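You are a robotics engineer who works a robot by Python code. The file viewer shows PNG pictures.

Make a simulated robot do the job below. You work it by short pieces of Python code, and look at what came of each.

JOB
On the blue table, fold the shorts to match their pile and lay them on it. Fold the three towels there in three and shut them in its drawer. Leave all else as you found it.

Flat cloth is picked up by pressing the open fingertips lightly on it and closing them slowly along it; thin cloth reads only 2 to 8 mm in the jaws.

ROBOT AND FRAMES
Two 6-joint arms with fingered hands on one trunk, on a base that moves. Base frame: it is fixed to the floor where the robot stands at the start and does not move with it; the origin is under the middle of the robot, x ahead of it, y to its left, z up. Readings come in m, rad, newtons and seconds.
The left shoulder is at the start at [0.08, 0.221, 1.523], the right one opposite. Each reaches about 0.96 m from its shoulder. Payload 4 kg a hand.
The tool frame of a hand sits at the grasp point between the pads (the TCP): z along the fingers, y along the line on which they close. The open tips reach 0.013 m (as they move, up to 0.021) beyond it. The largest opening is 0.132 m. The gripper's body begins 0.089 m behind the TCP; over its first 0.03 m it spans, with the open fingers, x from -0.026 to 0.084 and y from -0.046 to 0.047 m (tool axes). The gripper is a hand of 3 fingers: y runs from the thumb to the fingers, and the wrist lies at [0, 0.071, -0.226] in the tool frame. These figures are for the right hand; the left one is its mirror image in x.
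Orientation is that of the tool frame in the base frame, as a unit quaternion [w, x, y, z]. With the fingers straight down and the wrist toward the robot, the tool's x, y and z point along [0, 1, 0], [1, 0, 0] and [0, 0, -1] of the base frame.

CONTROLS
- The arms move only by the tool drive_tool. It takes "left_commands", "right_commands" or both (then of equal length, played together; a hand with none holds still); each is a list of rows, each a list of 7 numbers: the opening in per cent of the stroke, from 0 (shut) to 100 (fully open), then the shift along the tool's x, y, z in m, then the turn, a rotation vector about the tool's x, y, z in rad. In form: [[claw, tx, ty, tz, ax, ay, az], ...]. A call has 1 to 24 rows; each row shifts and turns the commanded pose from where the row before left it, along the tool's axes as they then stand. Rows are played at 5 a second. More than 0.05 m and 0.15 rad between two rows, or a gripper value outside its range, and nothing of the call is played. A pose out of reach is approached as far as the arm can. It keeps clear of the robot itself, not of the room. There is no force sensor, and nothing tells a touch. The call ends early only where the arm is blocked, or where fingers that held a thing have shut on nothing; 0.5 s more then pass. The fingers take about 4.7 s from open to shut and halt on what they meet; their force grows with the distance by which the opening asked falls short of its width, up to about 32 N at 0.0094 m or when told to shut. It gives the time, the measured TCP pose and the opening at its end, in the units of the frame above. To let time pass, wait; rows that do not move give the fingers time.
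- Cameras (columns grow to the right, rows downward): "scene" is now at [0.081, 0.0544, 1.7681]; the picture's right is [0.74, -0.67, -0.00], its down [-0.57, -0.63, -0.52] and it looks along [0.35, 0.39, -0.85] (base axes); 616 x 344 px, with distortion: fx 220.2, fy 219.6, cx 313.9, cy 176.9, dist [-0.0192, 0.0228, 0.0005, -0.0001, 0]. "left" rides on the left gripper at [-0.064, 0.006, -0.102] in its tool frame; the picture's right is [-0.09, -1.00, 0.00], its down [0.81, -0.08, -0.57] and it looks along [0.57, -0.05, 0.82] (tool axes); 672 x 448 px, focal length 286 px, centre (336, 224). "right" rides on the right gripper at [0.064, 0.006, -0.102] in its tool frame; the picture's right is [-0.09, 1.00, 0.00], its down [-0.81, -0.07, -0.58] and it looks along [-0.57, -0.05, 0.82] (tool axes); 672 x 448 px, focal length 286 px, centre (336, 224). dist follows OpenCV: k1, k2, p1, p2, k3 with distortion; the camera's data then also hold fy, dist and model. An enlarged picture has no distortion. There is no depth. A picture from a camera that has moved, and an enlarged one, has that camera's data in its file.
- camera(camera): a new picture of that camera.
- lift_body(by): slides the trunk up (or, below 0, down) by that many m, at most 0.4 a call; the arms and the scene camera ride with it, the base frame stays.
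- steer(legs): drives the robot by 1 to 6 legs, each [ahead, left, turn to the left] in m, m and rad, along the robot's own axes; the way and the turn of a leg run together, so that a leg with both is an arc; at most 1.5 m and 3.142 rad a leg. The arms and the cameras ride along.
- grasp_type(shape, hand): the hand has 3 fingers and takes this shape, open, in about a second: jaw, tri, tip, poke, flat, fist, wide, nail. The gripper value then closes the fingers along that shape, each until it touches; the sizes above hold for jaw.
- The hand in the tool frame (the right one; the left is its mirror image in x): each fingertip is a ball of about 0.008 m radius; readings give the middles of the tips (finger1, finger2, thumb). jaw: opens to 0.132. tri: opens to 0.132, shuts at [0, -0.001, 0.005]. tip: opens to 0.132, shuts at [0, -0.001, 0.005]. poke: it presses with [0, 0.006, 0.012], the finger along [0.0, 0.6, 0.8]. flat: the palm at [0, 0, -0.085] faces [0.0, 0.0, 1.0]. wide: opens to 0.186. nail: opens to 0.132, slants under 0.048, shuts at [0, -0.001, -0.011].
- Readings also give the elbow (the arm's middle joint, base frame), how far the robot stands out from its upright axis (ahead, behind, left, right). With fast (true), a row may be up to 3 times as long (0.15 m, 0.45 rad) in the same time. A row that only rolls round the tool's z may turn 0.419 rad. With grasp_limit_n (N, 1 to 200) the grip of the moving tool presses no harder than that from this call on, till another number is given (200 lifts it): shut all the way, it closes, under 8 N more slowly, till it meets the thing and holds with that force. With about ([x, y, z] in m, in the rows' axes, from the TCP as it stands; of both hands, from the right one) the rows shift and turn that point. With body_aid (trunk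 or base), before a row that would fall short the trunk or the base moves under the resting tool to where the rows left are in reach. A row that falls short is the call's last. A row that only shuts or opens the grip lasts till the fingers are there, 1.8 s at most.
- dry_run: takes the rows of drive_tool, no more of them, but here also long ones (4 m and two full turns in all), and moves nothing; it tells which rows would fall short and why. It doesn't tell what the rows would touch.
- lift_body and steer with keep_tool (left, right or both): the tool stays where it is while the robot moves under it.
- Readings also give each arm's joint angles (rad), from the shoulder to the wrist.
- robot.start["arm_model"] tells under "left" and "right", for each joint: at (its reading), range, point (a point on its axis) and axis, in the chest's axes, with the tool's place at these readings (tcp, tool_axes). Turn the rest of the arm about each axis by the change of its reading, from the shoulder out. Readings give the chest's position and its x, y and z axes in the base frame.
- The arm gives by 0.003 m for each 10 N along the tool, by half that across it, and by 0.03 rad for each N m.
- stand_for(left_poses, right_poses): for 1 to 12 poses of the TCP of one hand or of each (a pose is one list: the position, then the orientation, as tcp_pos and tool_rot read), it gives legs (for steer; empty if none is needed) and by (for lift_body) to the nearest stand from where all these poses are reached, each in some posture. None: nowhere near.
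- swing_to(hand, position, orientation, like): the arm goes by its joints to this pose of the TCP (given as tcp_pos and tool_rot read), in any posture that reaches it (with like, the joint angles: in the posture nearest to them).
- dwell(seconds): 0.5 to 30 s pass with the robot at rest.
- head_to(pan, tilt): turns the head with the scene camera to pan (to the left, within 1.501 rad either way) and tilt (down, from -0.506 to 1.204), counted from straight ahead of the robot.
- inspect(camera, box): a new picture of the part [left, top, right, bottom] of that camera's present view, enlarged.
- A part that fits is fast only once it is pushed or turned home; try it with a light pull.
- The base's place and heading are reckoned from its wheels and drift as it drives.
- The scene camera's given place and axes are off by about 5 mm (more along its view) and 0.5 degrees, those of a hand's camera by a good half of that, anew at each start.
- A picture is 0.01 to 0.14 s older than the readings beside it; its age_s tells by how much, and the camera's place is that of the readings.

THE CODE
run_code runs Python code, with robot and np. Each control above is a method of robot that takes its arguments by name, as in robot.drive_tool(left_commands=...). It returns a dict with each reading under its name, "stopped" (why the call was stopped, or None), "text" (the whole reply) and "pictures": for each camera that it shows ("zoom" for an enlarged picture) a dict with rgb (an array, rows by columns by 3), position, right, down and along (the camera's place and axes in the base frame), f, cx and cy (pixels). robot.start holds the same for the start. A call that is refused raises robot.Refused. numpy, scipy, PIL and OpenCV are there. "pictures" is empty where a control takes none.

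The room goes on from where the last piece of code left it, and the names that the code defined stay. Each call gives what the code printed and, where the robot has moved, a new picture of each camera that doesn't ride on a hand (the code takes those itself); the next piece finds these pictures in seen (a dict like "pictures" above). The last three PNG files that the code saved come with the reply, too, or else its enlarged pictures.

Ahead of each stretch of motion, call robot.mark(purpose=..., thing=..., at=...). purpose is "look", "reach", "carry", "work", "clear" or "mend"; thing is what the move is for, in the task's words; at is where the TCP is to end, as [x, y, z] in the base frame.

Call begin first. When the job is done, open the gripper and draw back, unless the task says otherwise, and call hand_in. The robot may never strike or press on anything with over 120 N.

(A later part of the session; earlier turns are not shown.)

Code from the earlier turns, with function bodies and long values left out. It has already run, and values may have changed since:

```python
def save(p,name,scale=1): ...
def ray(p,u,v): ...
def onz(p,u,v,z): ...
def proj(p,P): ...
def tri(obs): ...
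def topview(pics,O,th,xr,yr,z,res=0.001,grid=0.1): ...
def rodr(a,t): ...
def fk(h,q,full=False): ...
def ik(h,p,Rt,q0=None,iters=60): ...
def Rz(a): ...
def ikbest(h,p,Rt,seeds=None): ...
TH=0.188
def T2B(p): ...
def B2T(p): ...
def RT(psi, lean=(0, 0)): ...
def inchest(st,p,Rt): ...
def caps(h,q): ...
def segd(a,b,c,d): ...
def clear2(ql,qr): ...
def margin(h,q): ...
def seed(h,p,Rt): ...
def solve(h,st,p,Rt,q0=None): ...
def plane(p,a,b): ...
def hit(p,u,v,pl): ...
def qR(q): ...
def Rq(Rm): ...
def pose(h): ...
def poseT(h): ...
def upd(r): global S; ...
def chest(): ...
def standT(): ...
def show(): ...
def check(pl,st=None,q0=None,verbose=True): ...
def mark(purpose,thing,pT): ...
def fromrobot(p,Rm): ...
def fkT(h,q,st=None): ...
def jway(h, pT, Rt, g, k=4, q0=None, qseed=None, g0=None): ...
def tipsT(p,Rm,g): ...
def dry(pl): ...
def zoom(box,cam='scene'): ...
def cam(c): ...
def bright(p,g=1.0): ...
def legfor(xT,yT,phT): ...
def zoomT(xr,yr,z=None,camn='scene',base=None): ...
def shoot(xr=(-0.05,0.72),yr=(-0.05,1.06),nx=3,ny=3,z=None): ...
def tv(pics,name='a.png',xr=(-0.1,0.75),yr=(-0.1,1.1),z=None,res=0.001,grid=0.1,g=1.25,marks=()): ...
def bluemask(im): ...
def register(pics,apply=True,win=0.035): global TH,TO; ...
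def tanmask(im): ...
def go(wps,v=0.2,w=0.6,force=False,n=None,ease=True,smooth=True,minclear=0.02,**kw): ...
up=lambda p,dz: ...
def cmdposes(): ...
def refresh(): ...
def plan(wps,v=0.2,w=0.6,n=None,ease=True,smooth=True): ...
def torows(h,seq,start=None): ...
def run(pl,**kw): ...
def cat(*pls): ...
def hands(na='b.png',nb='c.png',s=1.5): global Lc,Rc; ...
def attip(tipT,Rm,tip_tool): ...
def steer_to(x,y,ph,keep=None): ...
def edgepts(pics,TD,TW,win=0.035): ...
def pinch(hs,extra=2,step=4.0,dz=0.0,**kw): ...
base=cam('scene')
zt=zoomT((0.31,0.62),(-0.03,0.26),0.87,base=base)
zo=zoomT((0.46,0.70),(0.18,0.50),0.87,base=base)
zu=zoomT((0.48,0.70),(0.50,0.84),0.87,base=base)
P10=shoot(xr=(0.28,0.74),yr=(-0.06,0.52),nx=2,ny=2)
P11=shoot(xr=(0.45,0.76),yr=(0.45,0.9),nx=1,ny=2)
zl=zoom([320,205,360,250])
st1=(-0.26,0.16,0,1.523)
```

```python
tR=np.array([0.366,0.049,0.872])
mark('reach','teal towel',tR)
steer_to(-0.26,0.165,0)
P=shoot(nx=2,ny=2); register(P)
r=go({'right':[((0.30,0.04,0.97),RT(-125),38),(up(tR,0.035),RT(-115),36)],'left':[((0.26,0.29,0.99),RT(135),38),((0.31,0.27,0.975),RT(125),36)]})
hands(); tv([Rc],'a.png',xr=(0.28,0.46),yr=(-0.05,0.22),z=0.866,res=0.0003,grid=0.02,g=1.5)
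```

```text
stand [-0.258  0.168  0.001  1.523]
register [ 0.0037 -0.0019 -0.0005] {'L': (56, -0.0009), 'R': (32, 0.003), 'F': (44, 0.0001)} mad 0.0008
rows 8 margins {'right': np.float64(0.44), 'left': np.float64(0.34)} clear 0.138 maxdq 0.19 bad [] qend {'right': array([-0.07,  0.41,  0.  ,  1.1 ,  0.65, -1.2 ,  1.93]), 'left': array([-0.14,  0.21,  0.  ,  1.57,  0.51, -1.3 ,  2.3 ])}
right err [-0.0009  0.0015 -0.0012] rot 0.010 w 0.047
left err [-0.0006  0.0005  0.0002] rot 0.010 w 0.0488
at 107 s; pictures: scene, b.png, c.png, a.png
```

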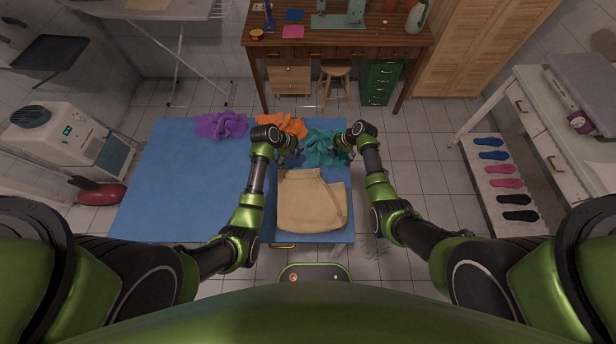

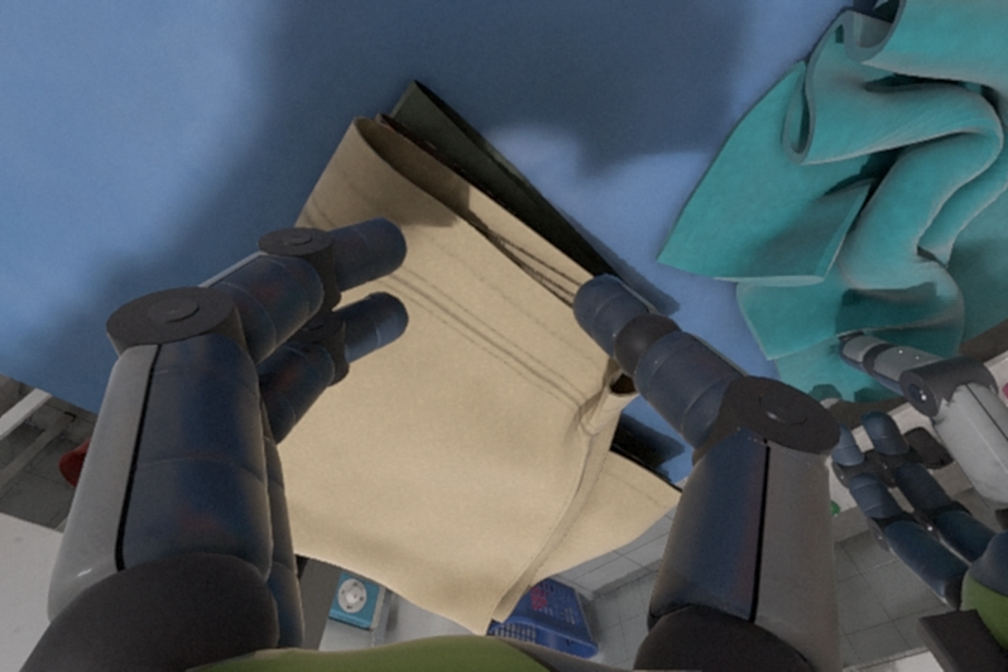

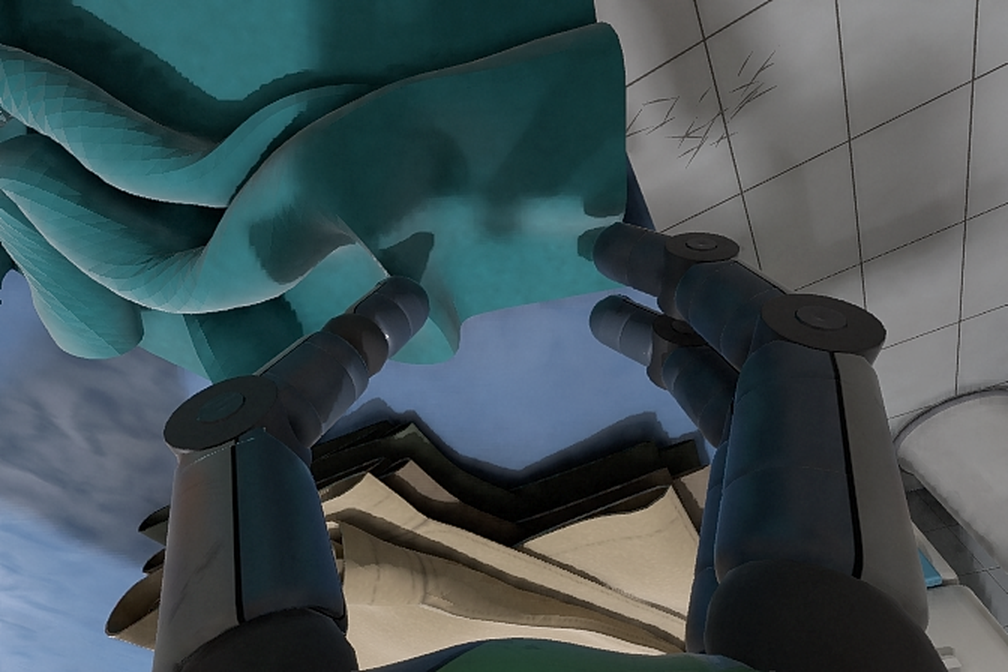

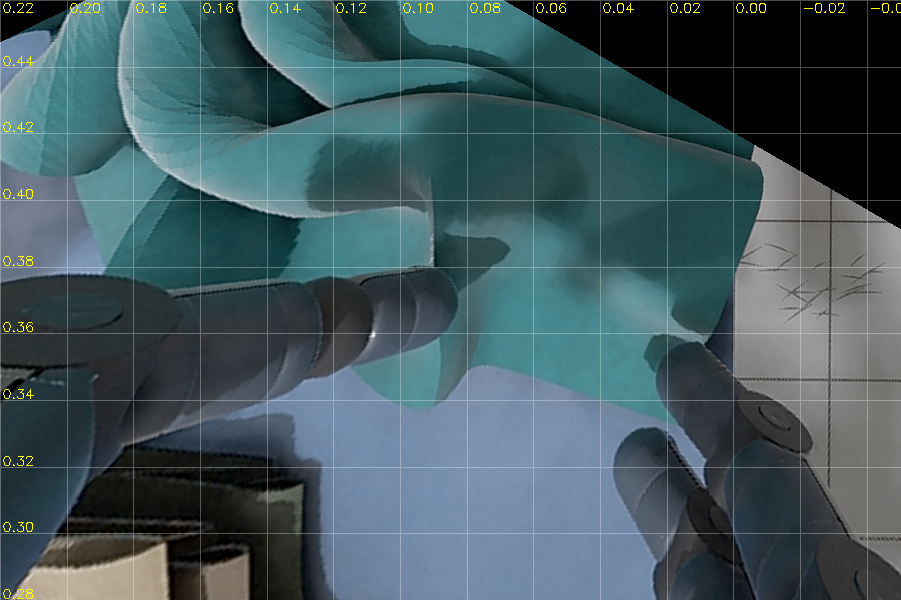

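```python
tR=np.array([0.365,0.047,0.871])
mark('reach','teal towel',tR)
r=go({'right':[(tR,RT(-115),36)]},v=0.07)
pinch(('right',)); hands()
```

```text
rows 5 margins {'right': np.float64(0.59)} clear 0.139 maxdq 0.05 bad [] qend {'right': array([-0.07,  0.43,  0.  ,  0.94,  0.68, -1.1 ,  1.84])}
right err [0.0014 0.0006 0.0057] rot 0.012 w 0.0482
right err [0.002  0.0001 0.003 ] rot 0.013 w 0.0168
at 112 s; pictures: scene, b.png, c.png
```

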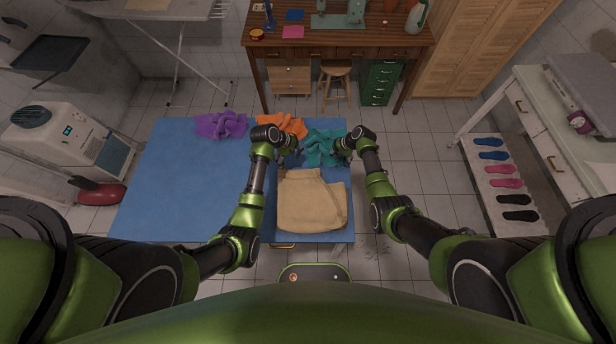

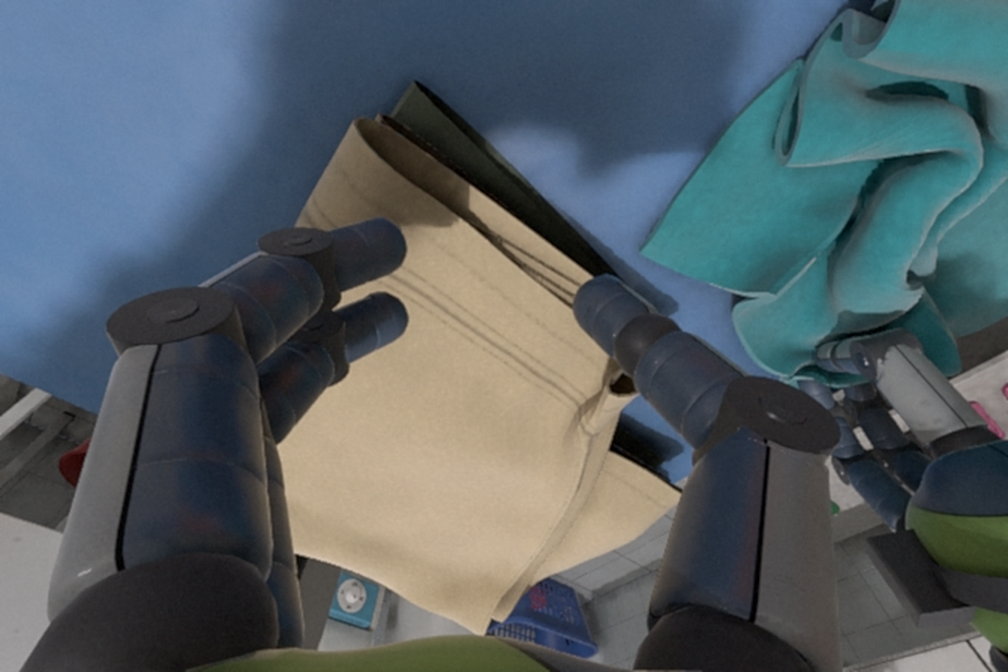

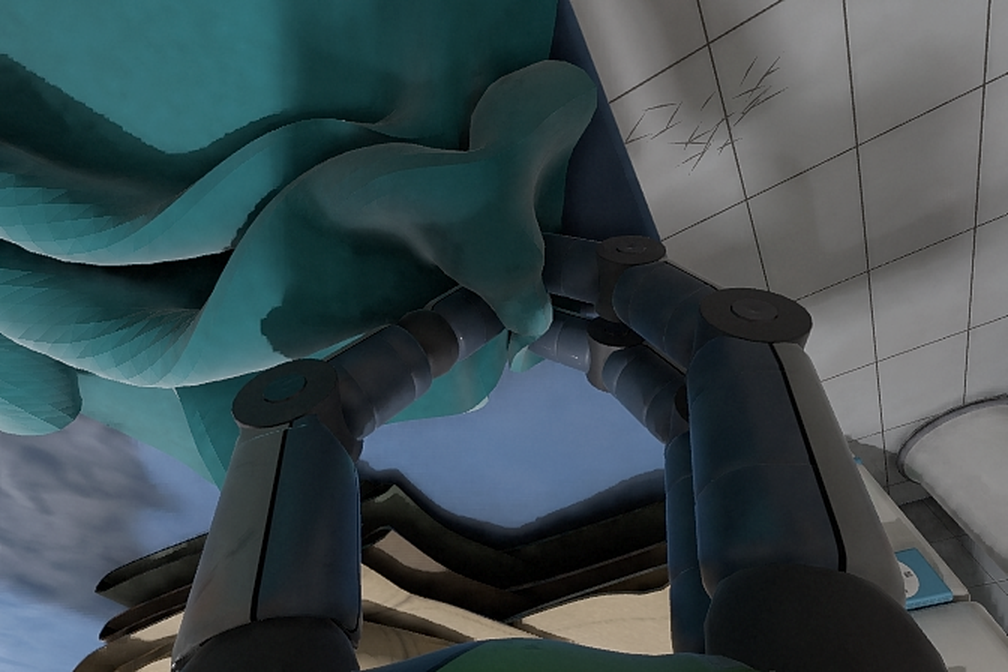

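```python
mark('work','teal towel',(0.36,-0.035,0.905))
r=go({'right':[((0.364,0.03,0.895),RT(-118),0),((0.36,-0.035,0.905),RT(-122),0)]},v=0.1)
hands(); P=shoot(xr=(0.28,0.7),yr=(-0.12,0.35),nx=1,ny=2); tv(P,'a.png',xr=(0.26,0.7),yr=(-0.12,0.35),z=0.864,res=0.0005,grid=0.05,g=1.5)
```

```text
rows 7 margins {'right': np.float64(0.64)} clear 0.148 maxdq 0.07 bad [] qend {'right': array([ 0.09,  0.37,  0.  ,  1.15,  0.65, -1.23,  1.91])}
right err [ 0.001   0.0006 -0.0005] rot 0.012 w 0.0154
at 114 s; pictures: scene, b.png, c.png, a.png
```

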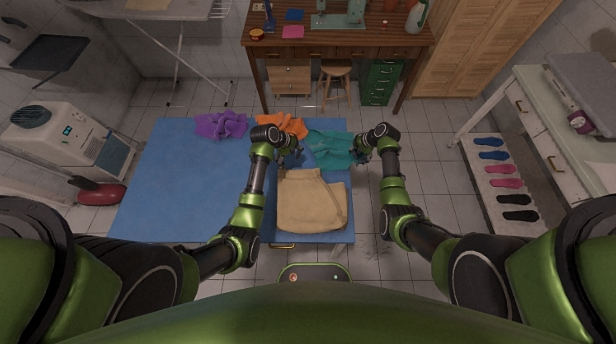

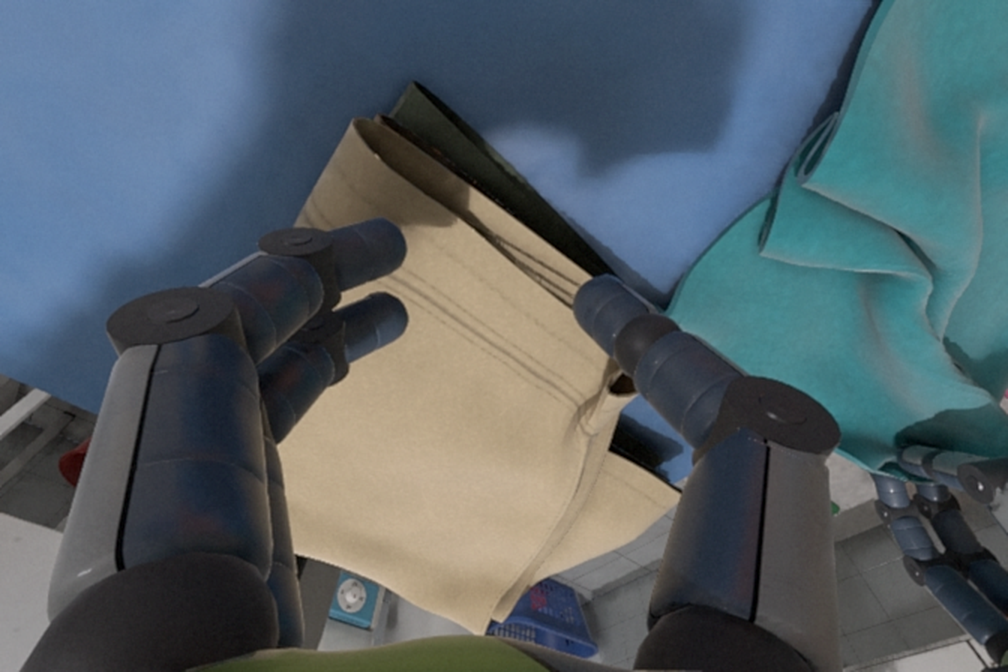

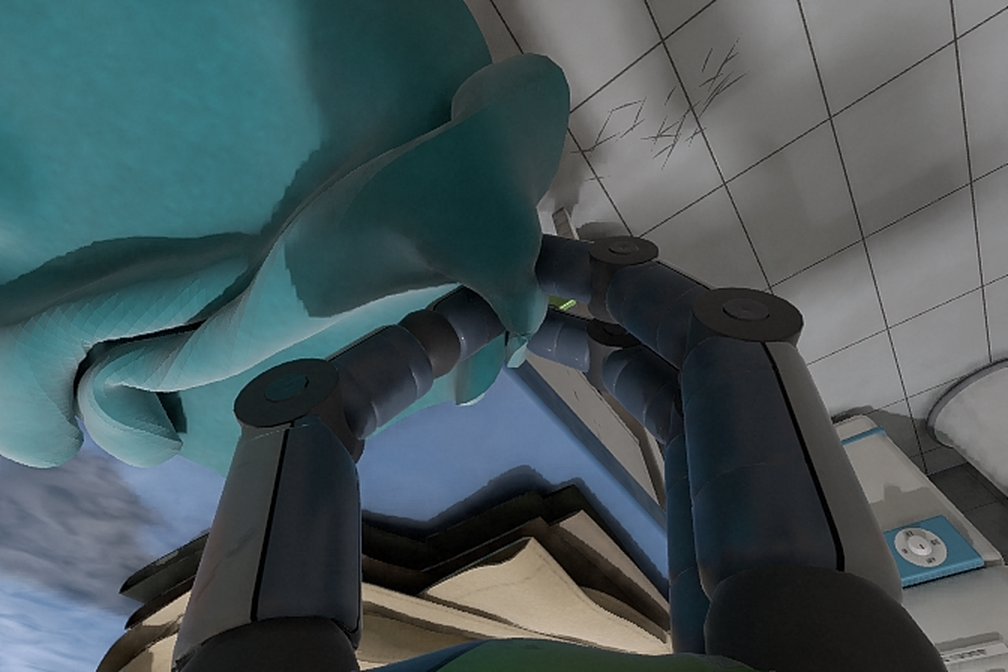

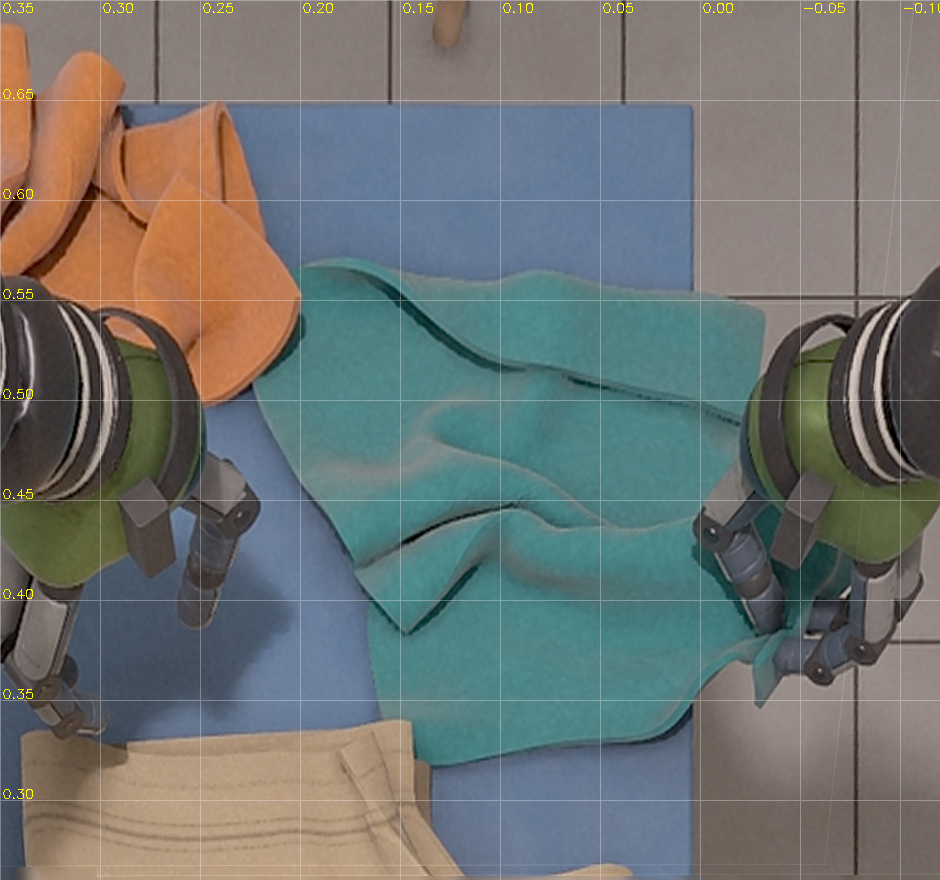

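```python
mark('reach','teal towel',(0.37,0.12,0.935))
r=go({'right':[((0.43,-0.075,0.90),RT(-115),0)],'left':[((0.37,0.125,0.94),RT(108),36)]},v=0.12)
hands(); tv([Lc],'a.png',xr=(0.28,0.46),yr=(-0.05,0.22),z=0.864,res=0.0003,grid=0.02,g=1.5)
```

```text
rows 9 margins {'right': np.float64(0.17), 'left': np.float64(0.6)} clear 0.113 maxdq 0.11 bad [] qend {'right': array([ 0.15,  0.73,  0.  ,  0.52,  0.74, -1.14,  1.58]), 'left': array([-0.36,  0.55,  0.  ,  0.95,  0.6 , -1.11,  2.08])}
right err [ 0.0005  0.0008 -0.0007] rot 0.005 w 0.0152
left err [ 0.0013  0.0001 -0.0012] rot 0.009 w 0.0488
at 117 s; pictures: scene, b.png, c.png, a.png
```

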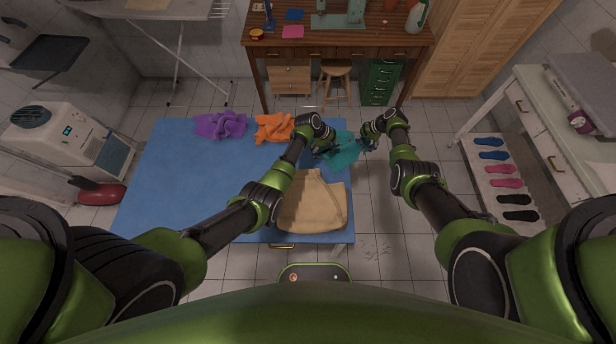

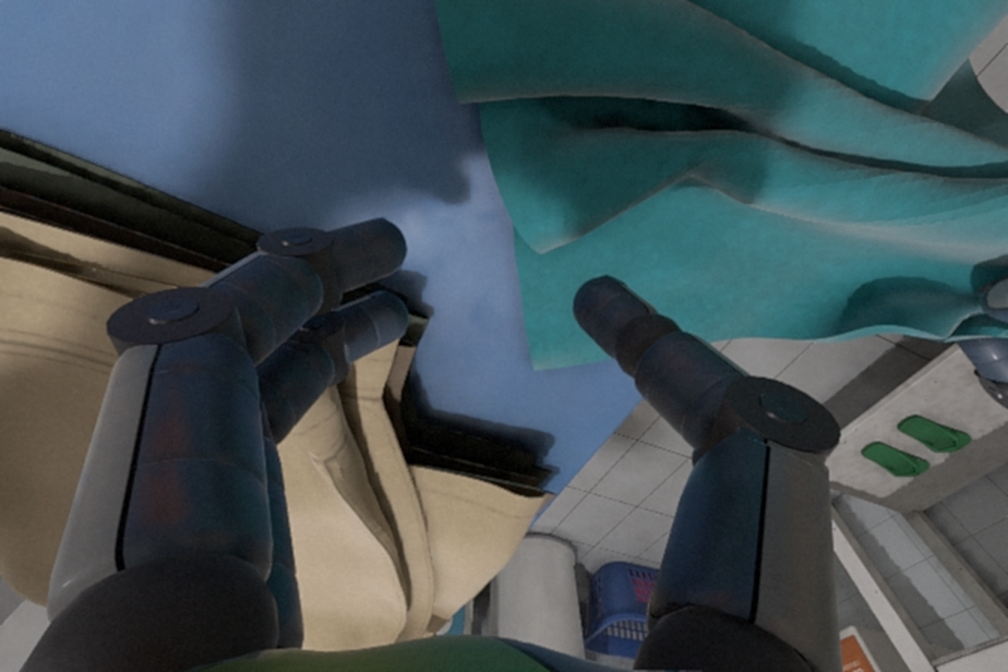

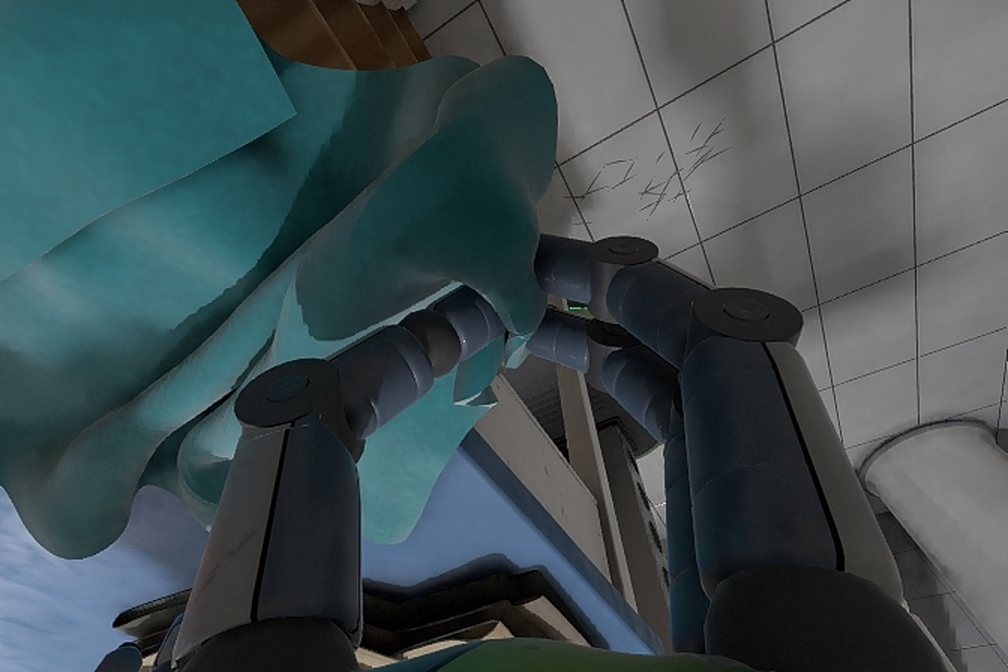

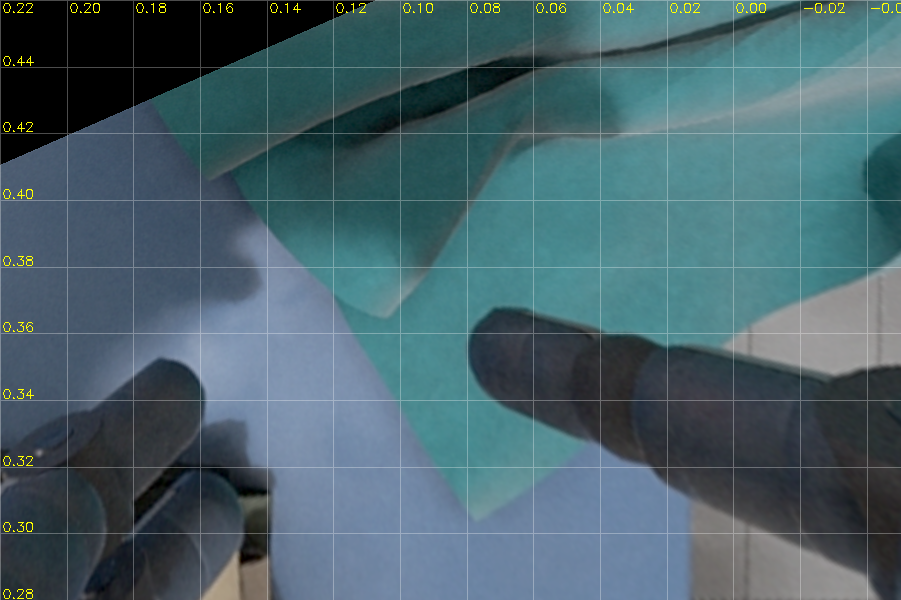

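```python
tL=np.array([0.3365,0.064,0.871])
mark('reach','teal towel',tL)
r=go({'left':[(up(tL,0.03)+[0.004,0.004,0],RT(128),33),(tL,RT(130),33)]},v=0.1)
if r: pinch(('left',)); hands(); show()
```

```text
rows 8 margins {'left': np.float64(0.41)} clear 0.066 maxdq 0.11 bad [] qend {'left': array([-0.52,  0.55,  0.  ,  0.76,  0.37, -0.67,  2.57])}
left err [ 0.0018 -0.0008  0.0049] rot 0.008 w 0.0443
left err [ 0.0026 -0.0021  0.0035] rot 0.008 w 0.0133
left T [0.3393 0.0612 0.8743] z [ 0. -0. -1.] psi 130 w 0.0133 q [-0.529, 0.534, 0.0, 0.798, 0.344, -0.684, 2.606]
right T [ 0.4292 -0.0728  0.899 ] z [-0.  0. -1.] psi -115 w 0.015 q [0.148, 0.686, 0.0, 0.609, 0.731, -1.178, 1.604]
stand [-0.263  0.17   0.029  1.523] t 122.8
at 123 s; pictures: scene, b.png, c.png
```

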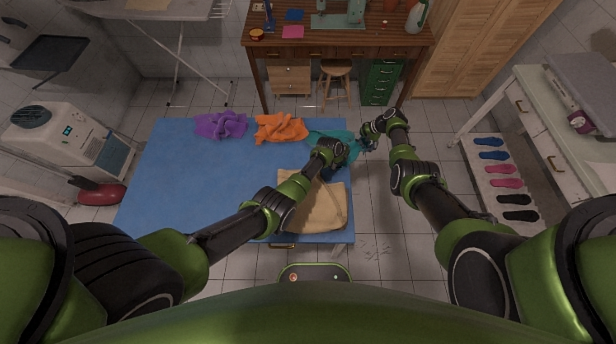

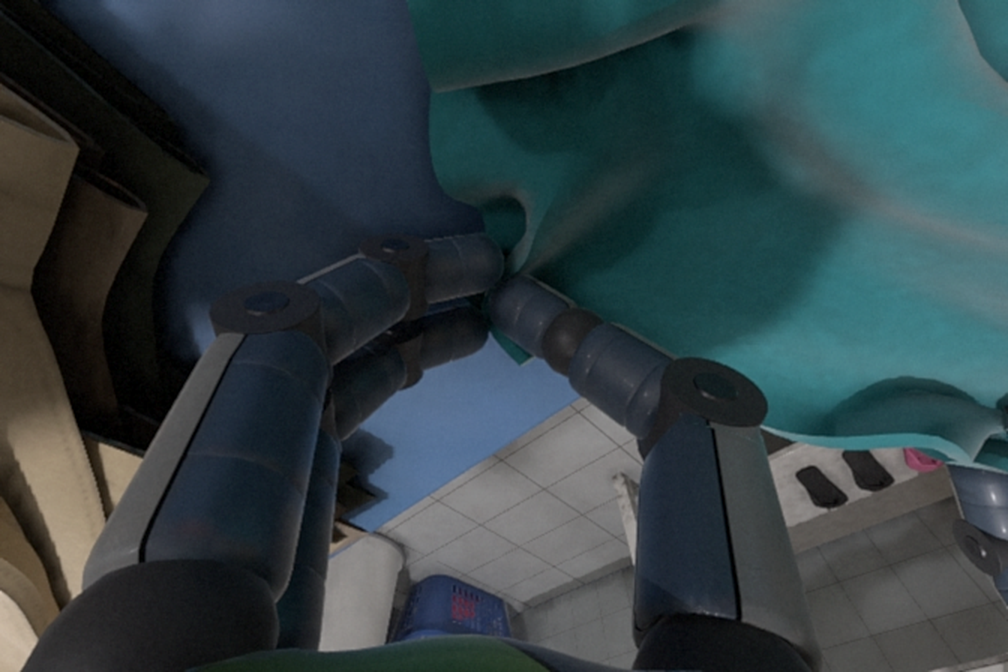

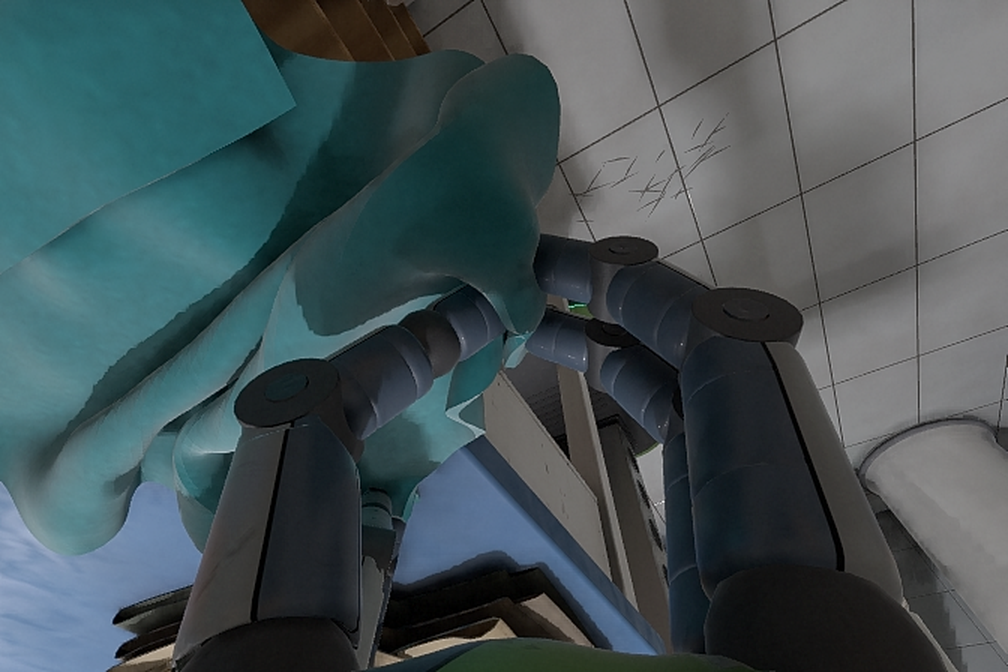

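```python
mark('carry','teal towel',(0.36,0.09,0.93))
r=go({'left':[((0.345,0.07,0.925),RT(128),0)],'right':[((0.42,-0.07,0.935),RT(-115),0)]},v=0.08)
hands()
```

```text
rows 6 margins {'left': np.float64(0.41), 'right': np.float64(0.21)} clear 0.059 maxdq 0.08 bad [] qend {'left': array([-0.5 ,  0.51,  0.  ,  0.99,  0.34, -0.87,  2.59]), 'right': array([ 0.14,  0.61,  0.  ,  0.85,  0.69, -1.3 ,  1.73])}
left err [-0.0011 -0.0002 -0.0006] rot 0.005 w 0.011
right err [-0.0007  0.0007 -0.0003] rot 0.010 w 0.015
at 125 s; pictures: scene, b.png, c.png
```

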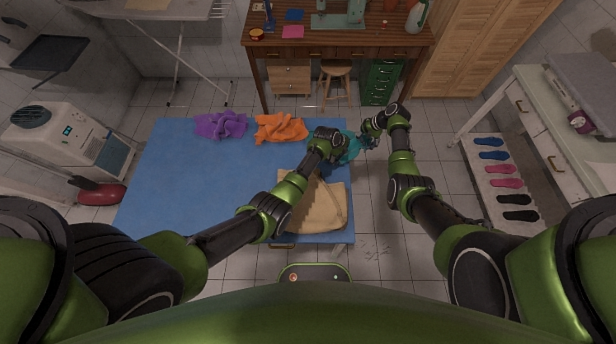

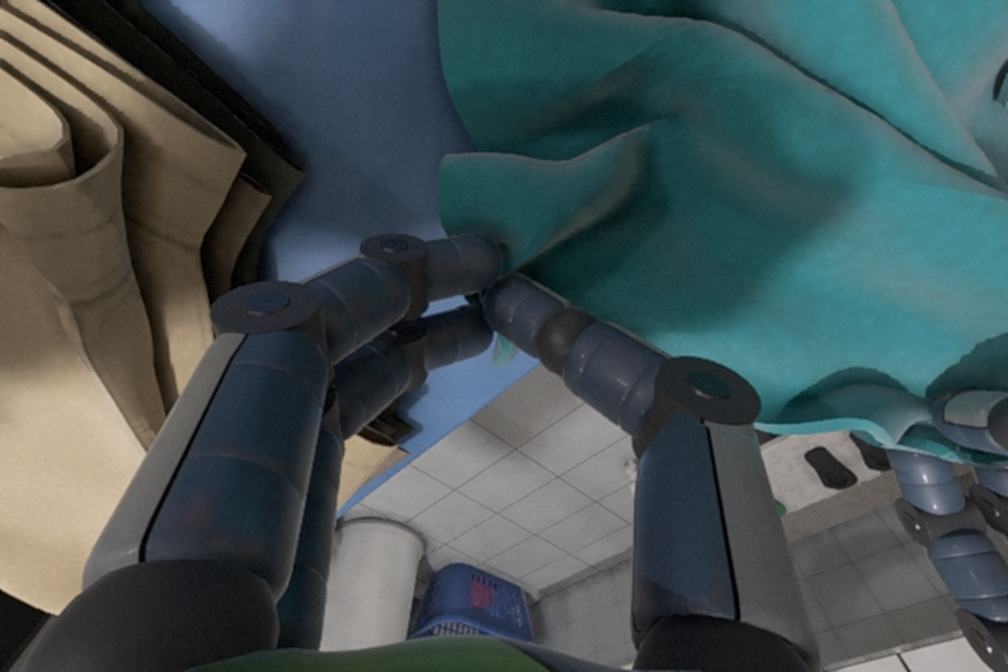

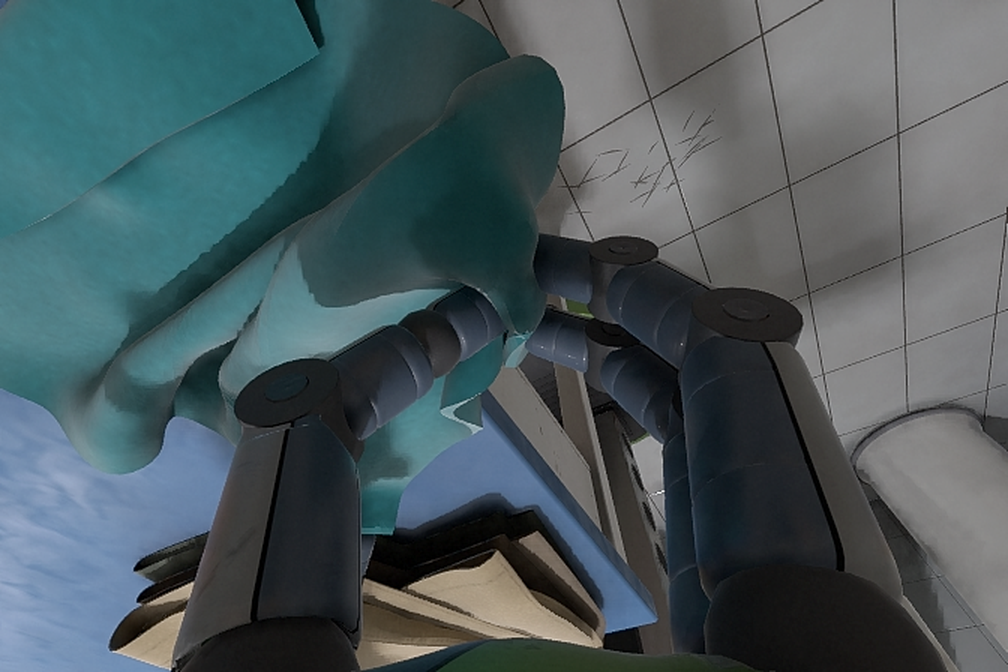

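```python
mark('carry','teal towel',(0.44,0.22,1.32))
r=go({'left':[((0.41,0.13,1.04),RT(118,(-5,0)),0),((0.44,0.19,1.18),RT(110,(-16,0)),0),((0.44,0.225,1.32),RT(108,(-28,0)),0)],
      'right':[((0.435,-0.026,1.04),RT(-110,(-5,0)),0),((0.44,0.032,1.18),RT(-108,(-16,0)),0),((0.44,0.067,1.32),RT(-108,(-28,0)),0)]},v=0.16,minclear=0.0)
show(); hands(); save(bright(zoom([255,50,395,190]),1.4),'a.png',2)
```

```text
rows 16 margins {'left': np.float64(0.37), 'right': np.float64(0.32)} clear 0.056 maxdq 0.09 bad [] qend {'left': array([-0.19,  0.7 ,  0.  ,  1.78,  0.52, -1.64,  2.18]), 'right': array([-0.1 ,  0.69,  0.  ,  1.81,  0.59, -1.68,  2.14])}
left err [-0.0011  0.      0.0003] rot 0.004 w 0.0106
right err [ 0.0001  0.0032 -0.0007] rot 0.012 w 0.0142
left T [0.4389 0.225  1.3203] z [ 0.47  0.   -0.88] psi 106 w 0.0106 q [-0.201, 0.691, 0.0, 1.817, 0.515, -1.656, 2.19]
right T [0.4401 0.0702 1.3193] z [ 0.46 -0.01 -0.89] psi -106 w 0.0142 q [-0.108, 0.682, 0.0, 1.836, 0.583, -1.703, 2.147]
stand [-0.263  0.17   0.029  1.523] t 128.3
at 130 s; pictures: scene, b.png, c.png, a.png
```

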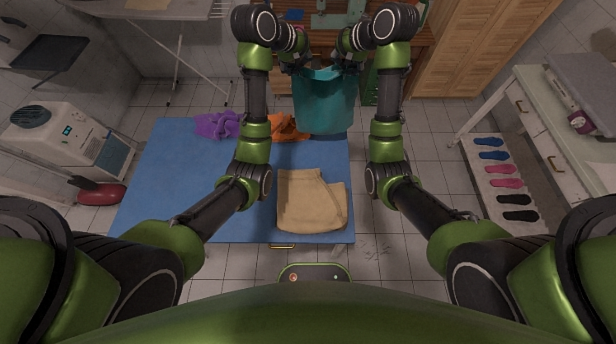

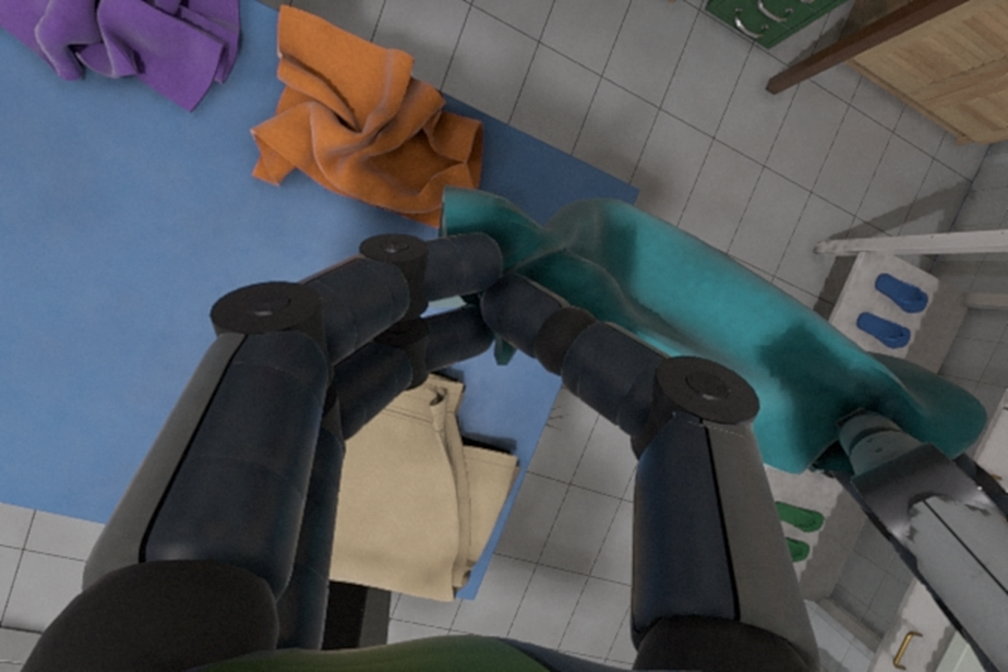

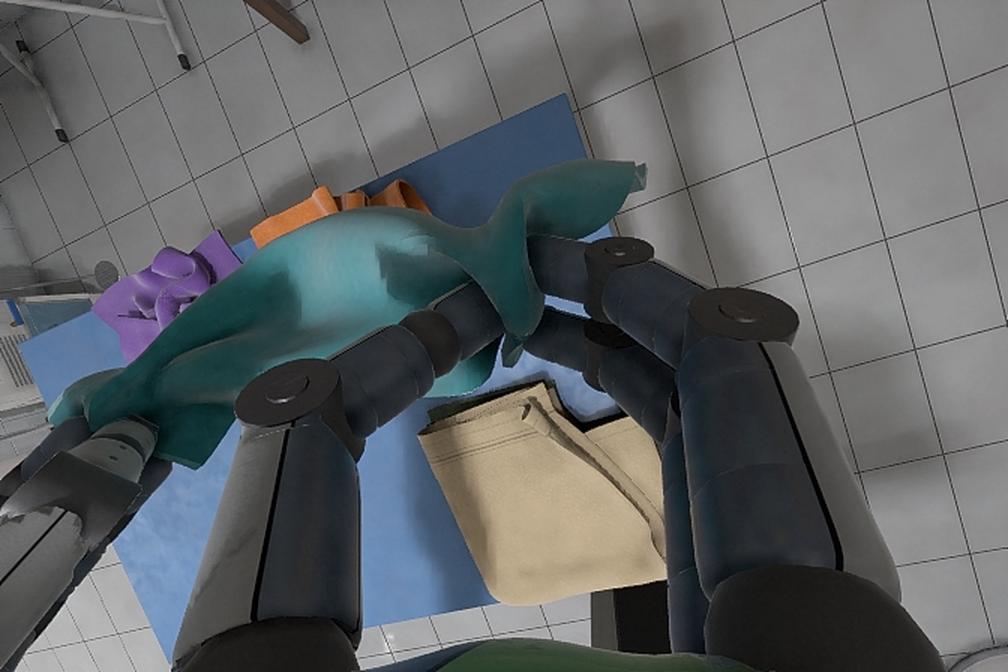

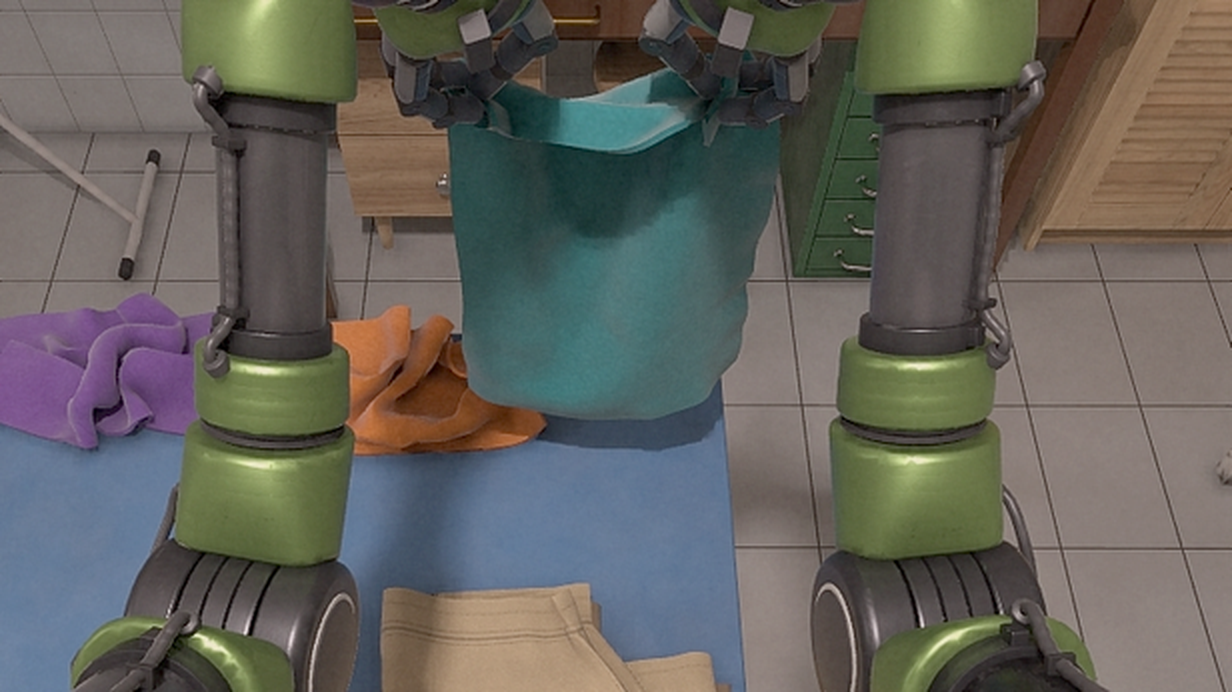

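```python
def onx(p,u,v,xT):
    o,d=ray(p,u,v); o=B2T(o); d=Rz(-TH)@d; return o+d*(xT-o[0])/d[0]
zq=zoom([255,50,395,190])
for xx in (0.44,0.46,0.48): print(xx,[onx(zq,u/2,v/2,xx).round(3) for u,v in ((620,418),(472,392),(740,355))])
mark('carry','teal towel',(0.44,0.66,1.32))
steer_to(-0.26,0.60,0)
P=shoot(nx=2,ny=2); register(P); show()
zq2=zoom([255,50,395,190]); save(bright(zq2,1.4),'a.png',2)
```

```text
0.44 [array([0.44 , 0.119, 0.987]), array([0.44 , 0.248, 1.022]), array([0.44 , 0.024, 1.07 ])]
0.46 [array([0.46 , 0.117, 0.961]), array([0.46 , 0.251, 0.997]), array([0.46 , 0.02 , 1.047])]
0.48 [array([0.48 , 0.115, 0.935]), array([0.48 , 0.253, 0.973]), array([0.48 , 0.015, 1.024])]
stand [-0.255  0.602 -0.372  1.523]
register [ 0.0035  0.0077 -0.004 ] {'L': (36, -0.0004), 'R': (38, 0.0003), 'F': (11, 0.0002)} mad 0.0004
left T [0.4406 0.6422 1.3203] z [ 0.47  0.   -0.88] psi 106 w 0.0106 q [-0.201, 0.693, 0.0, 1.815, 0.515, -1.656, 2.19]
right T [0.4404 0.4869 1.319 ] z [ 0.46 -0.   -0.89] psi -106 w 0.0142 q [-0.108, 0.682, 0.0, 1.838, 0.583, -1.703, 2.147]
stand [-0.261  0.593 -0.143  1.523] t 135.8
at 138 s; pictures: scene, a.png
```

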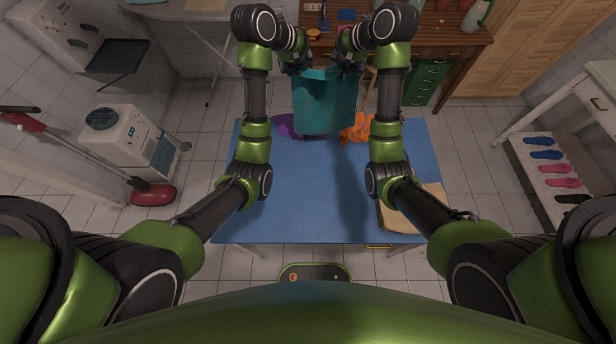

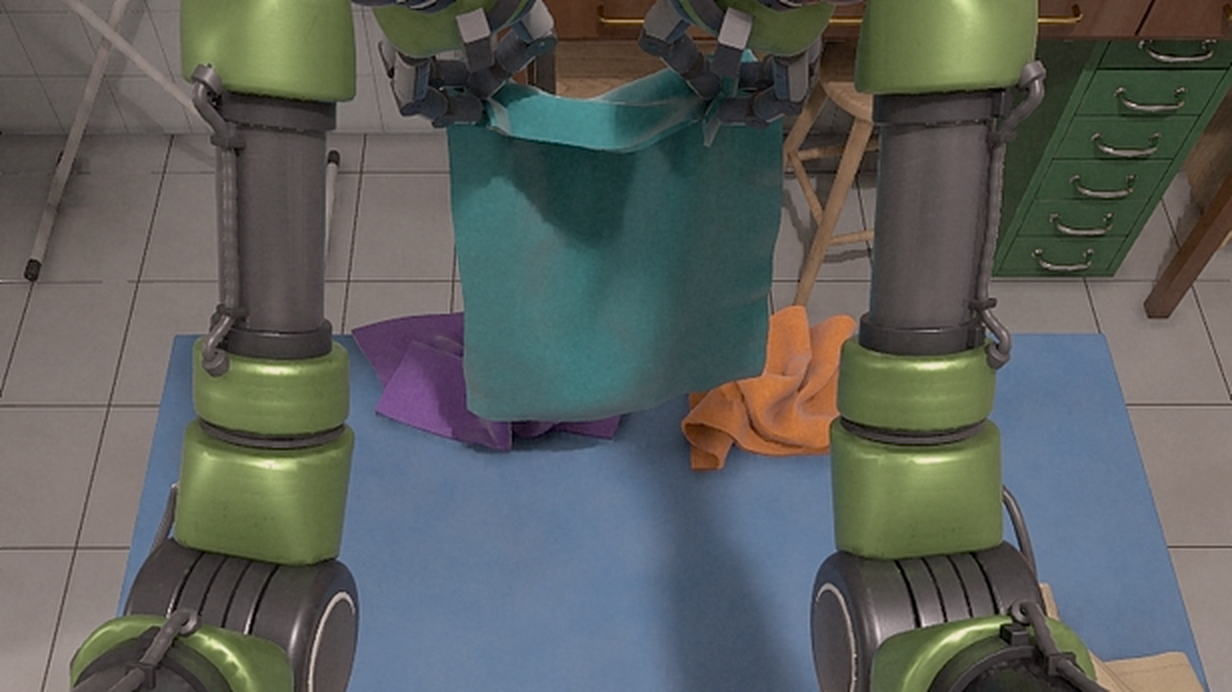

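```python
yc=0.59; hw=0.0825
pts=[(0.415,1.25,-22,108),(0.33,1.16,-16,108),(0.21,1.045,-8,112),(0.11,0.945,-3,112),(0.05,0.885,0,108)]
mark('carry','teal towel',(0.05,yc+hw,0.885))
wp={'left':[((x,yc+hw,z),RT(ps,(l,0)),0) for x,z,l,ps in pts],'right':[((x,yc-hw,z),RT(-ps,(l,0)),0) for x,z,l,ps in pts]}
r=go(wp,v=0.15,minclear=0.0)
show(); hands()
P=shoot(nx=2,ny=2); tv(P,xr=(-0.08,0.6),yr=(0.3,0.9),z=0.864,res=0.0007,grid=0.05,g=1.5)
```

```text
rows 22 margins {'left': np.float64(0.36), 'right': np.float64(0.33)} clear 0.057 maxdq 0.07 bad [] qend {'left': array([-0.33, -0.42,  0.  ,  1.94,  0.6 , -1.13,  2.07]), 'right': array([-0.32, -0.42,  0.  ,  1.94,  0.61, -1.14,  2.05])}
left err [-0.0014  0.0003  0.0012] rot 0.010 w 0.0103
right err [-0.0035 -0.0036  0.0041] rot 0.005 w 0.013
left T [0.0486 0.6728 0.8862] z [-0. -0. -1.] psi 109 w 0.0103 q [-0.339, -0.424, 0.0, 1.95, 0.595, -1.131, 2.084]
right T [0.0465 0.5039 0.8891] z [-0. -0. -1.] psi -108 w 0.013 q [-0.311, -0.435, 0.0, 1.967, 0.606, -1.155, 2.049]
stand [-0.26   0.594 -0.143  1.523] t 143.1
at 143 s; pictures: scene, b.png, c.png, a.png
```

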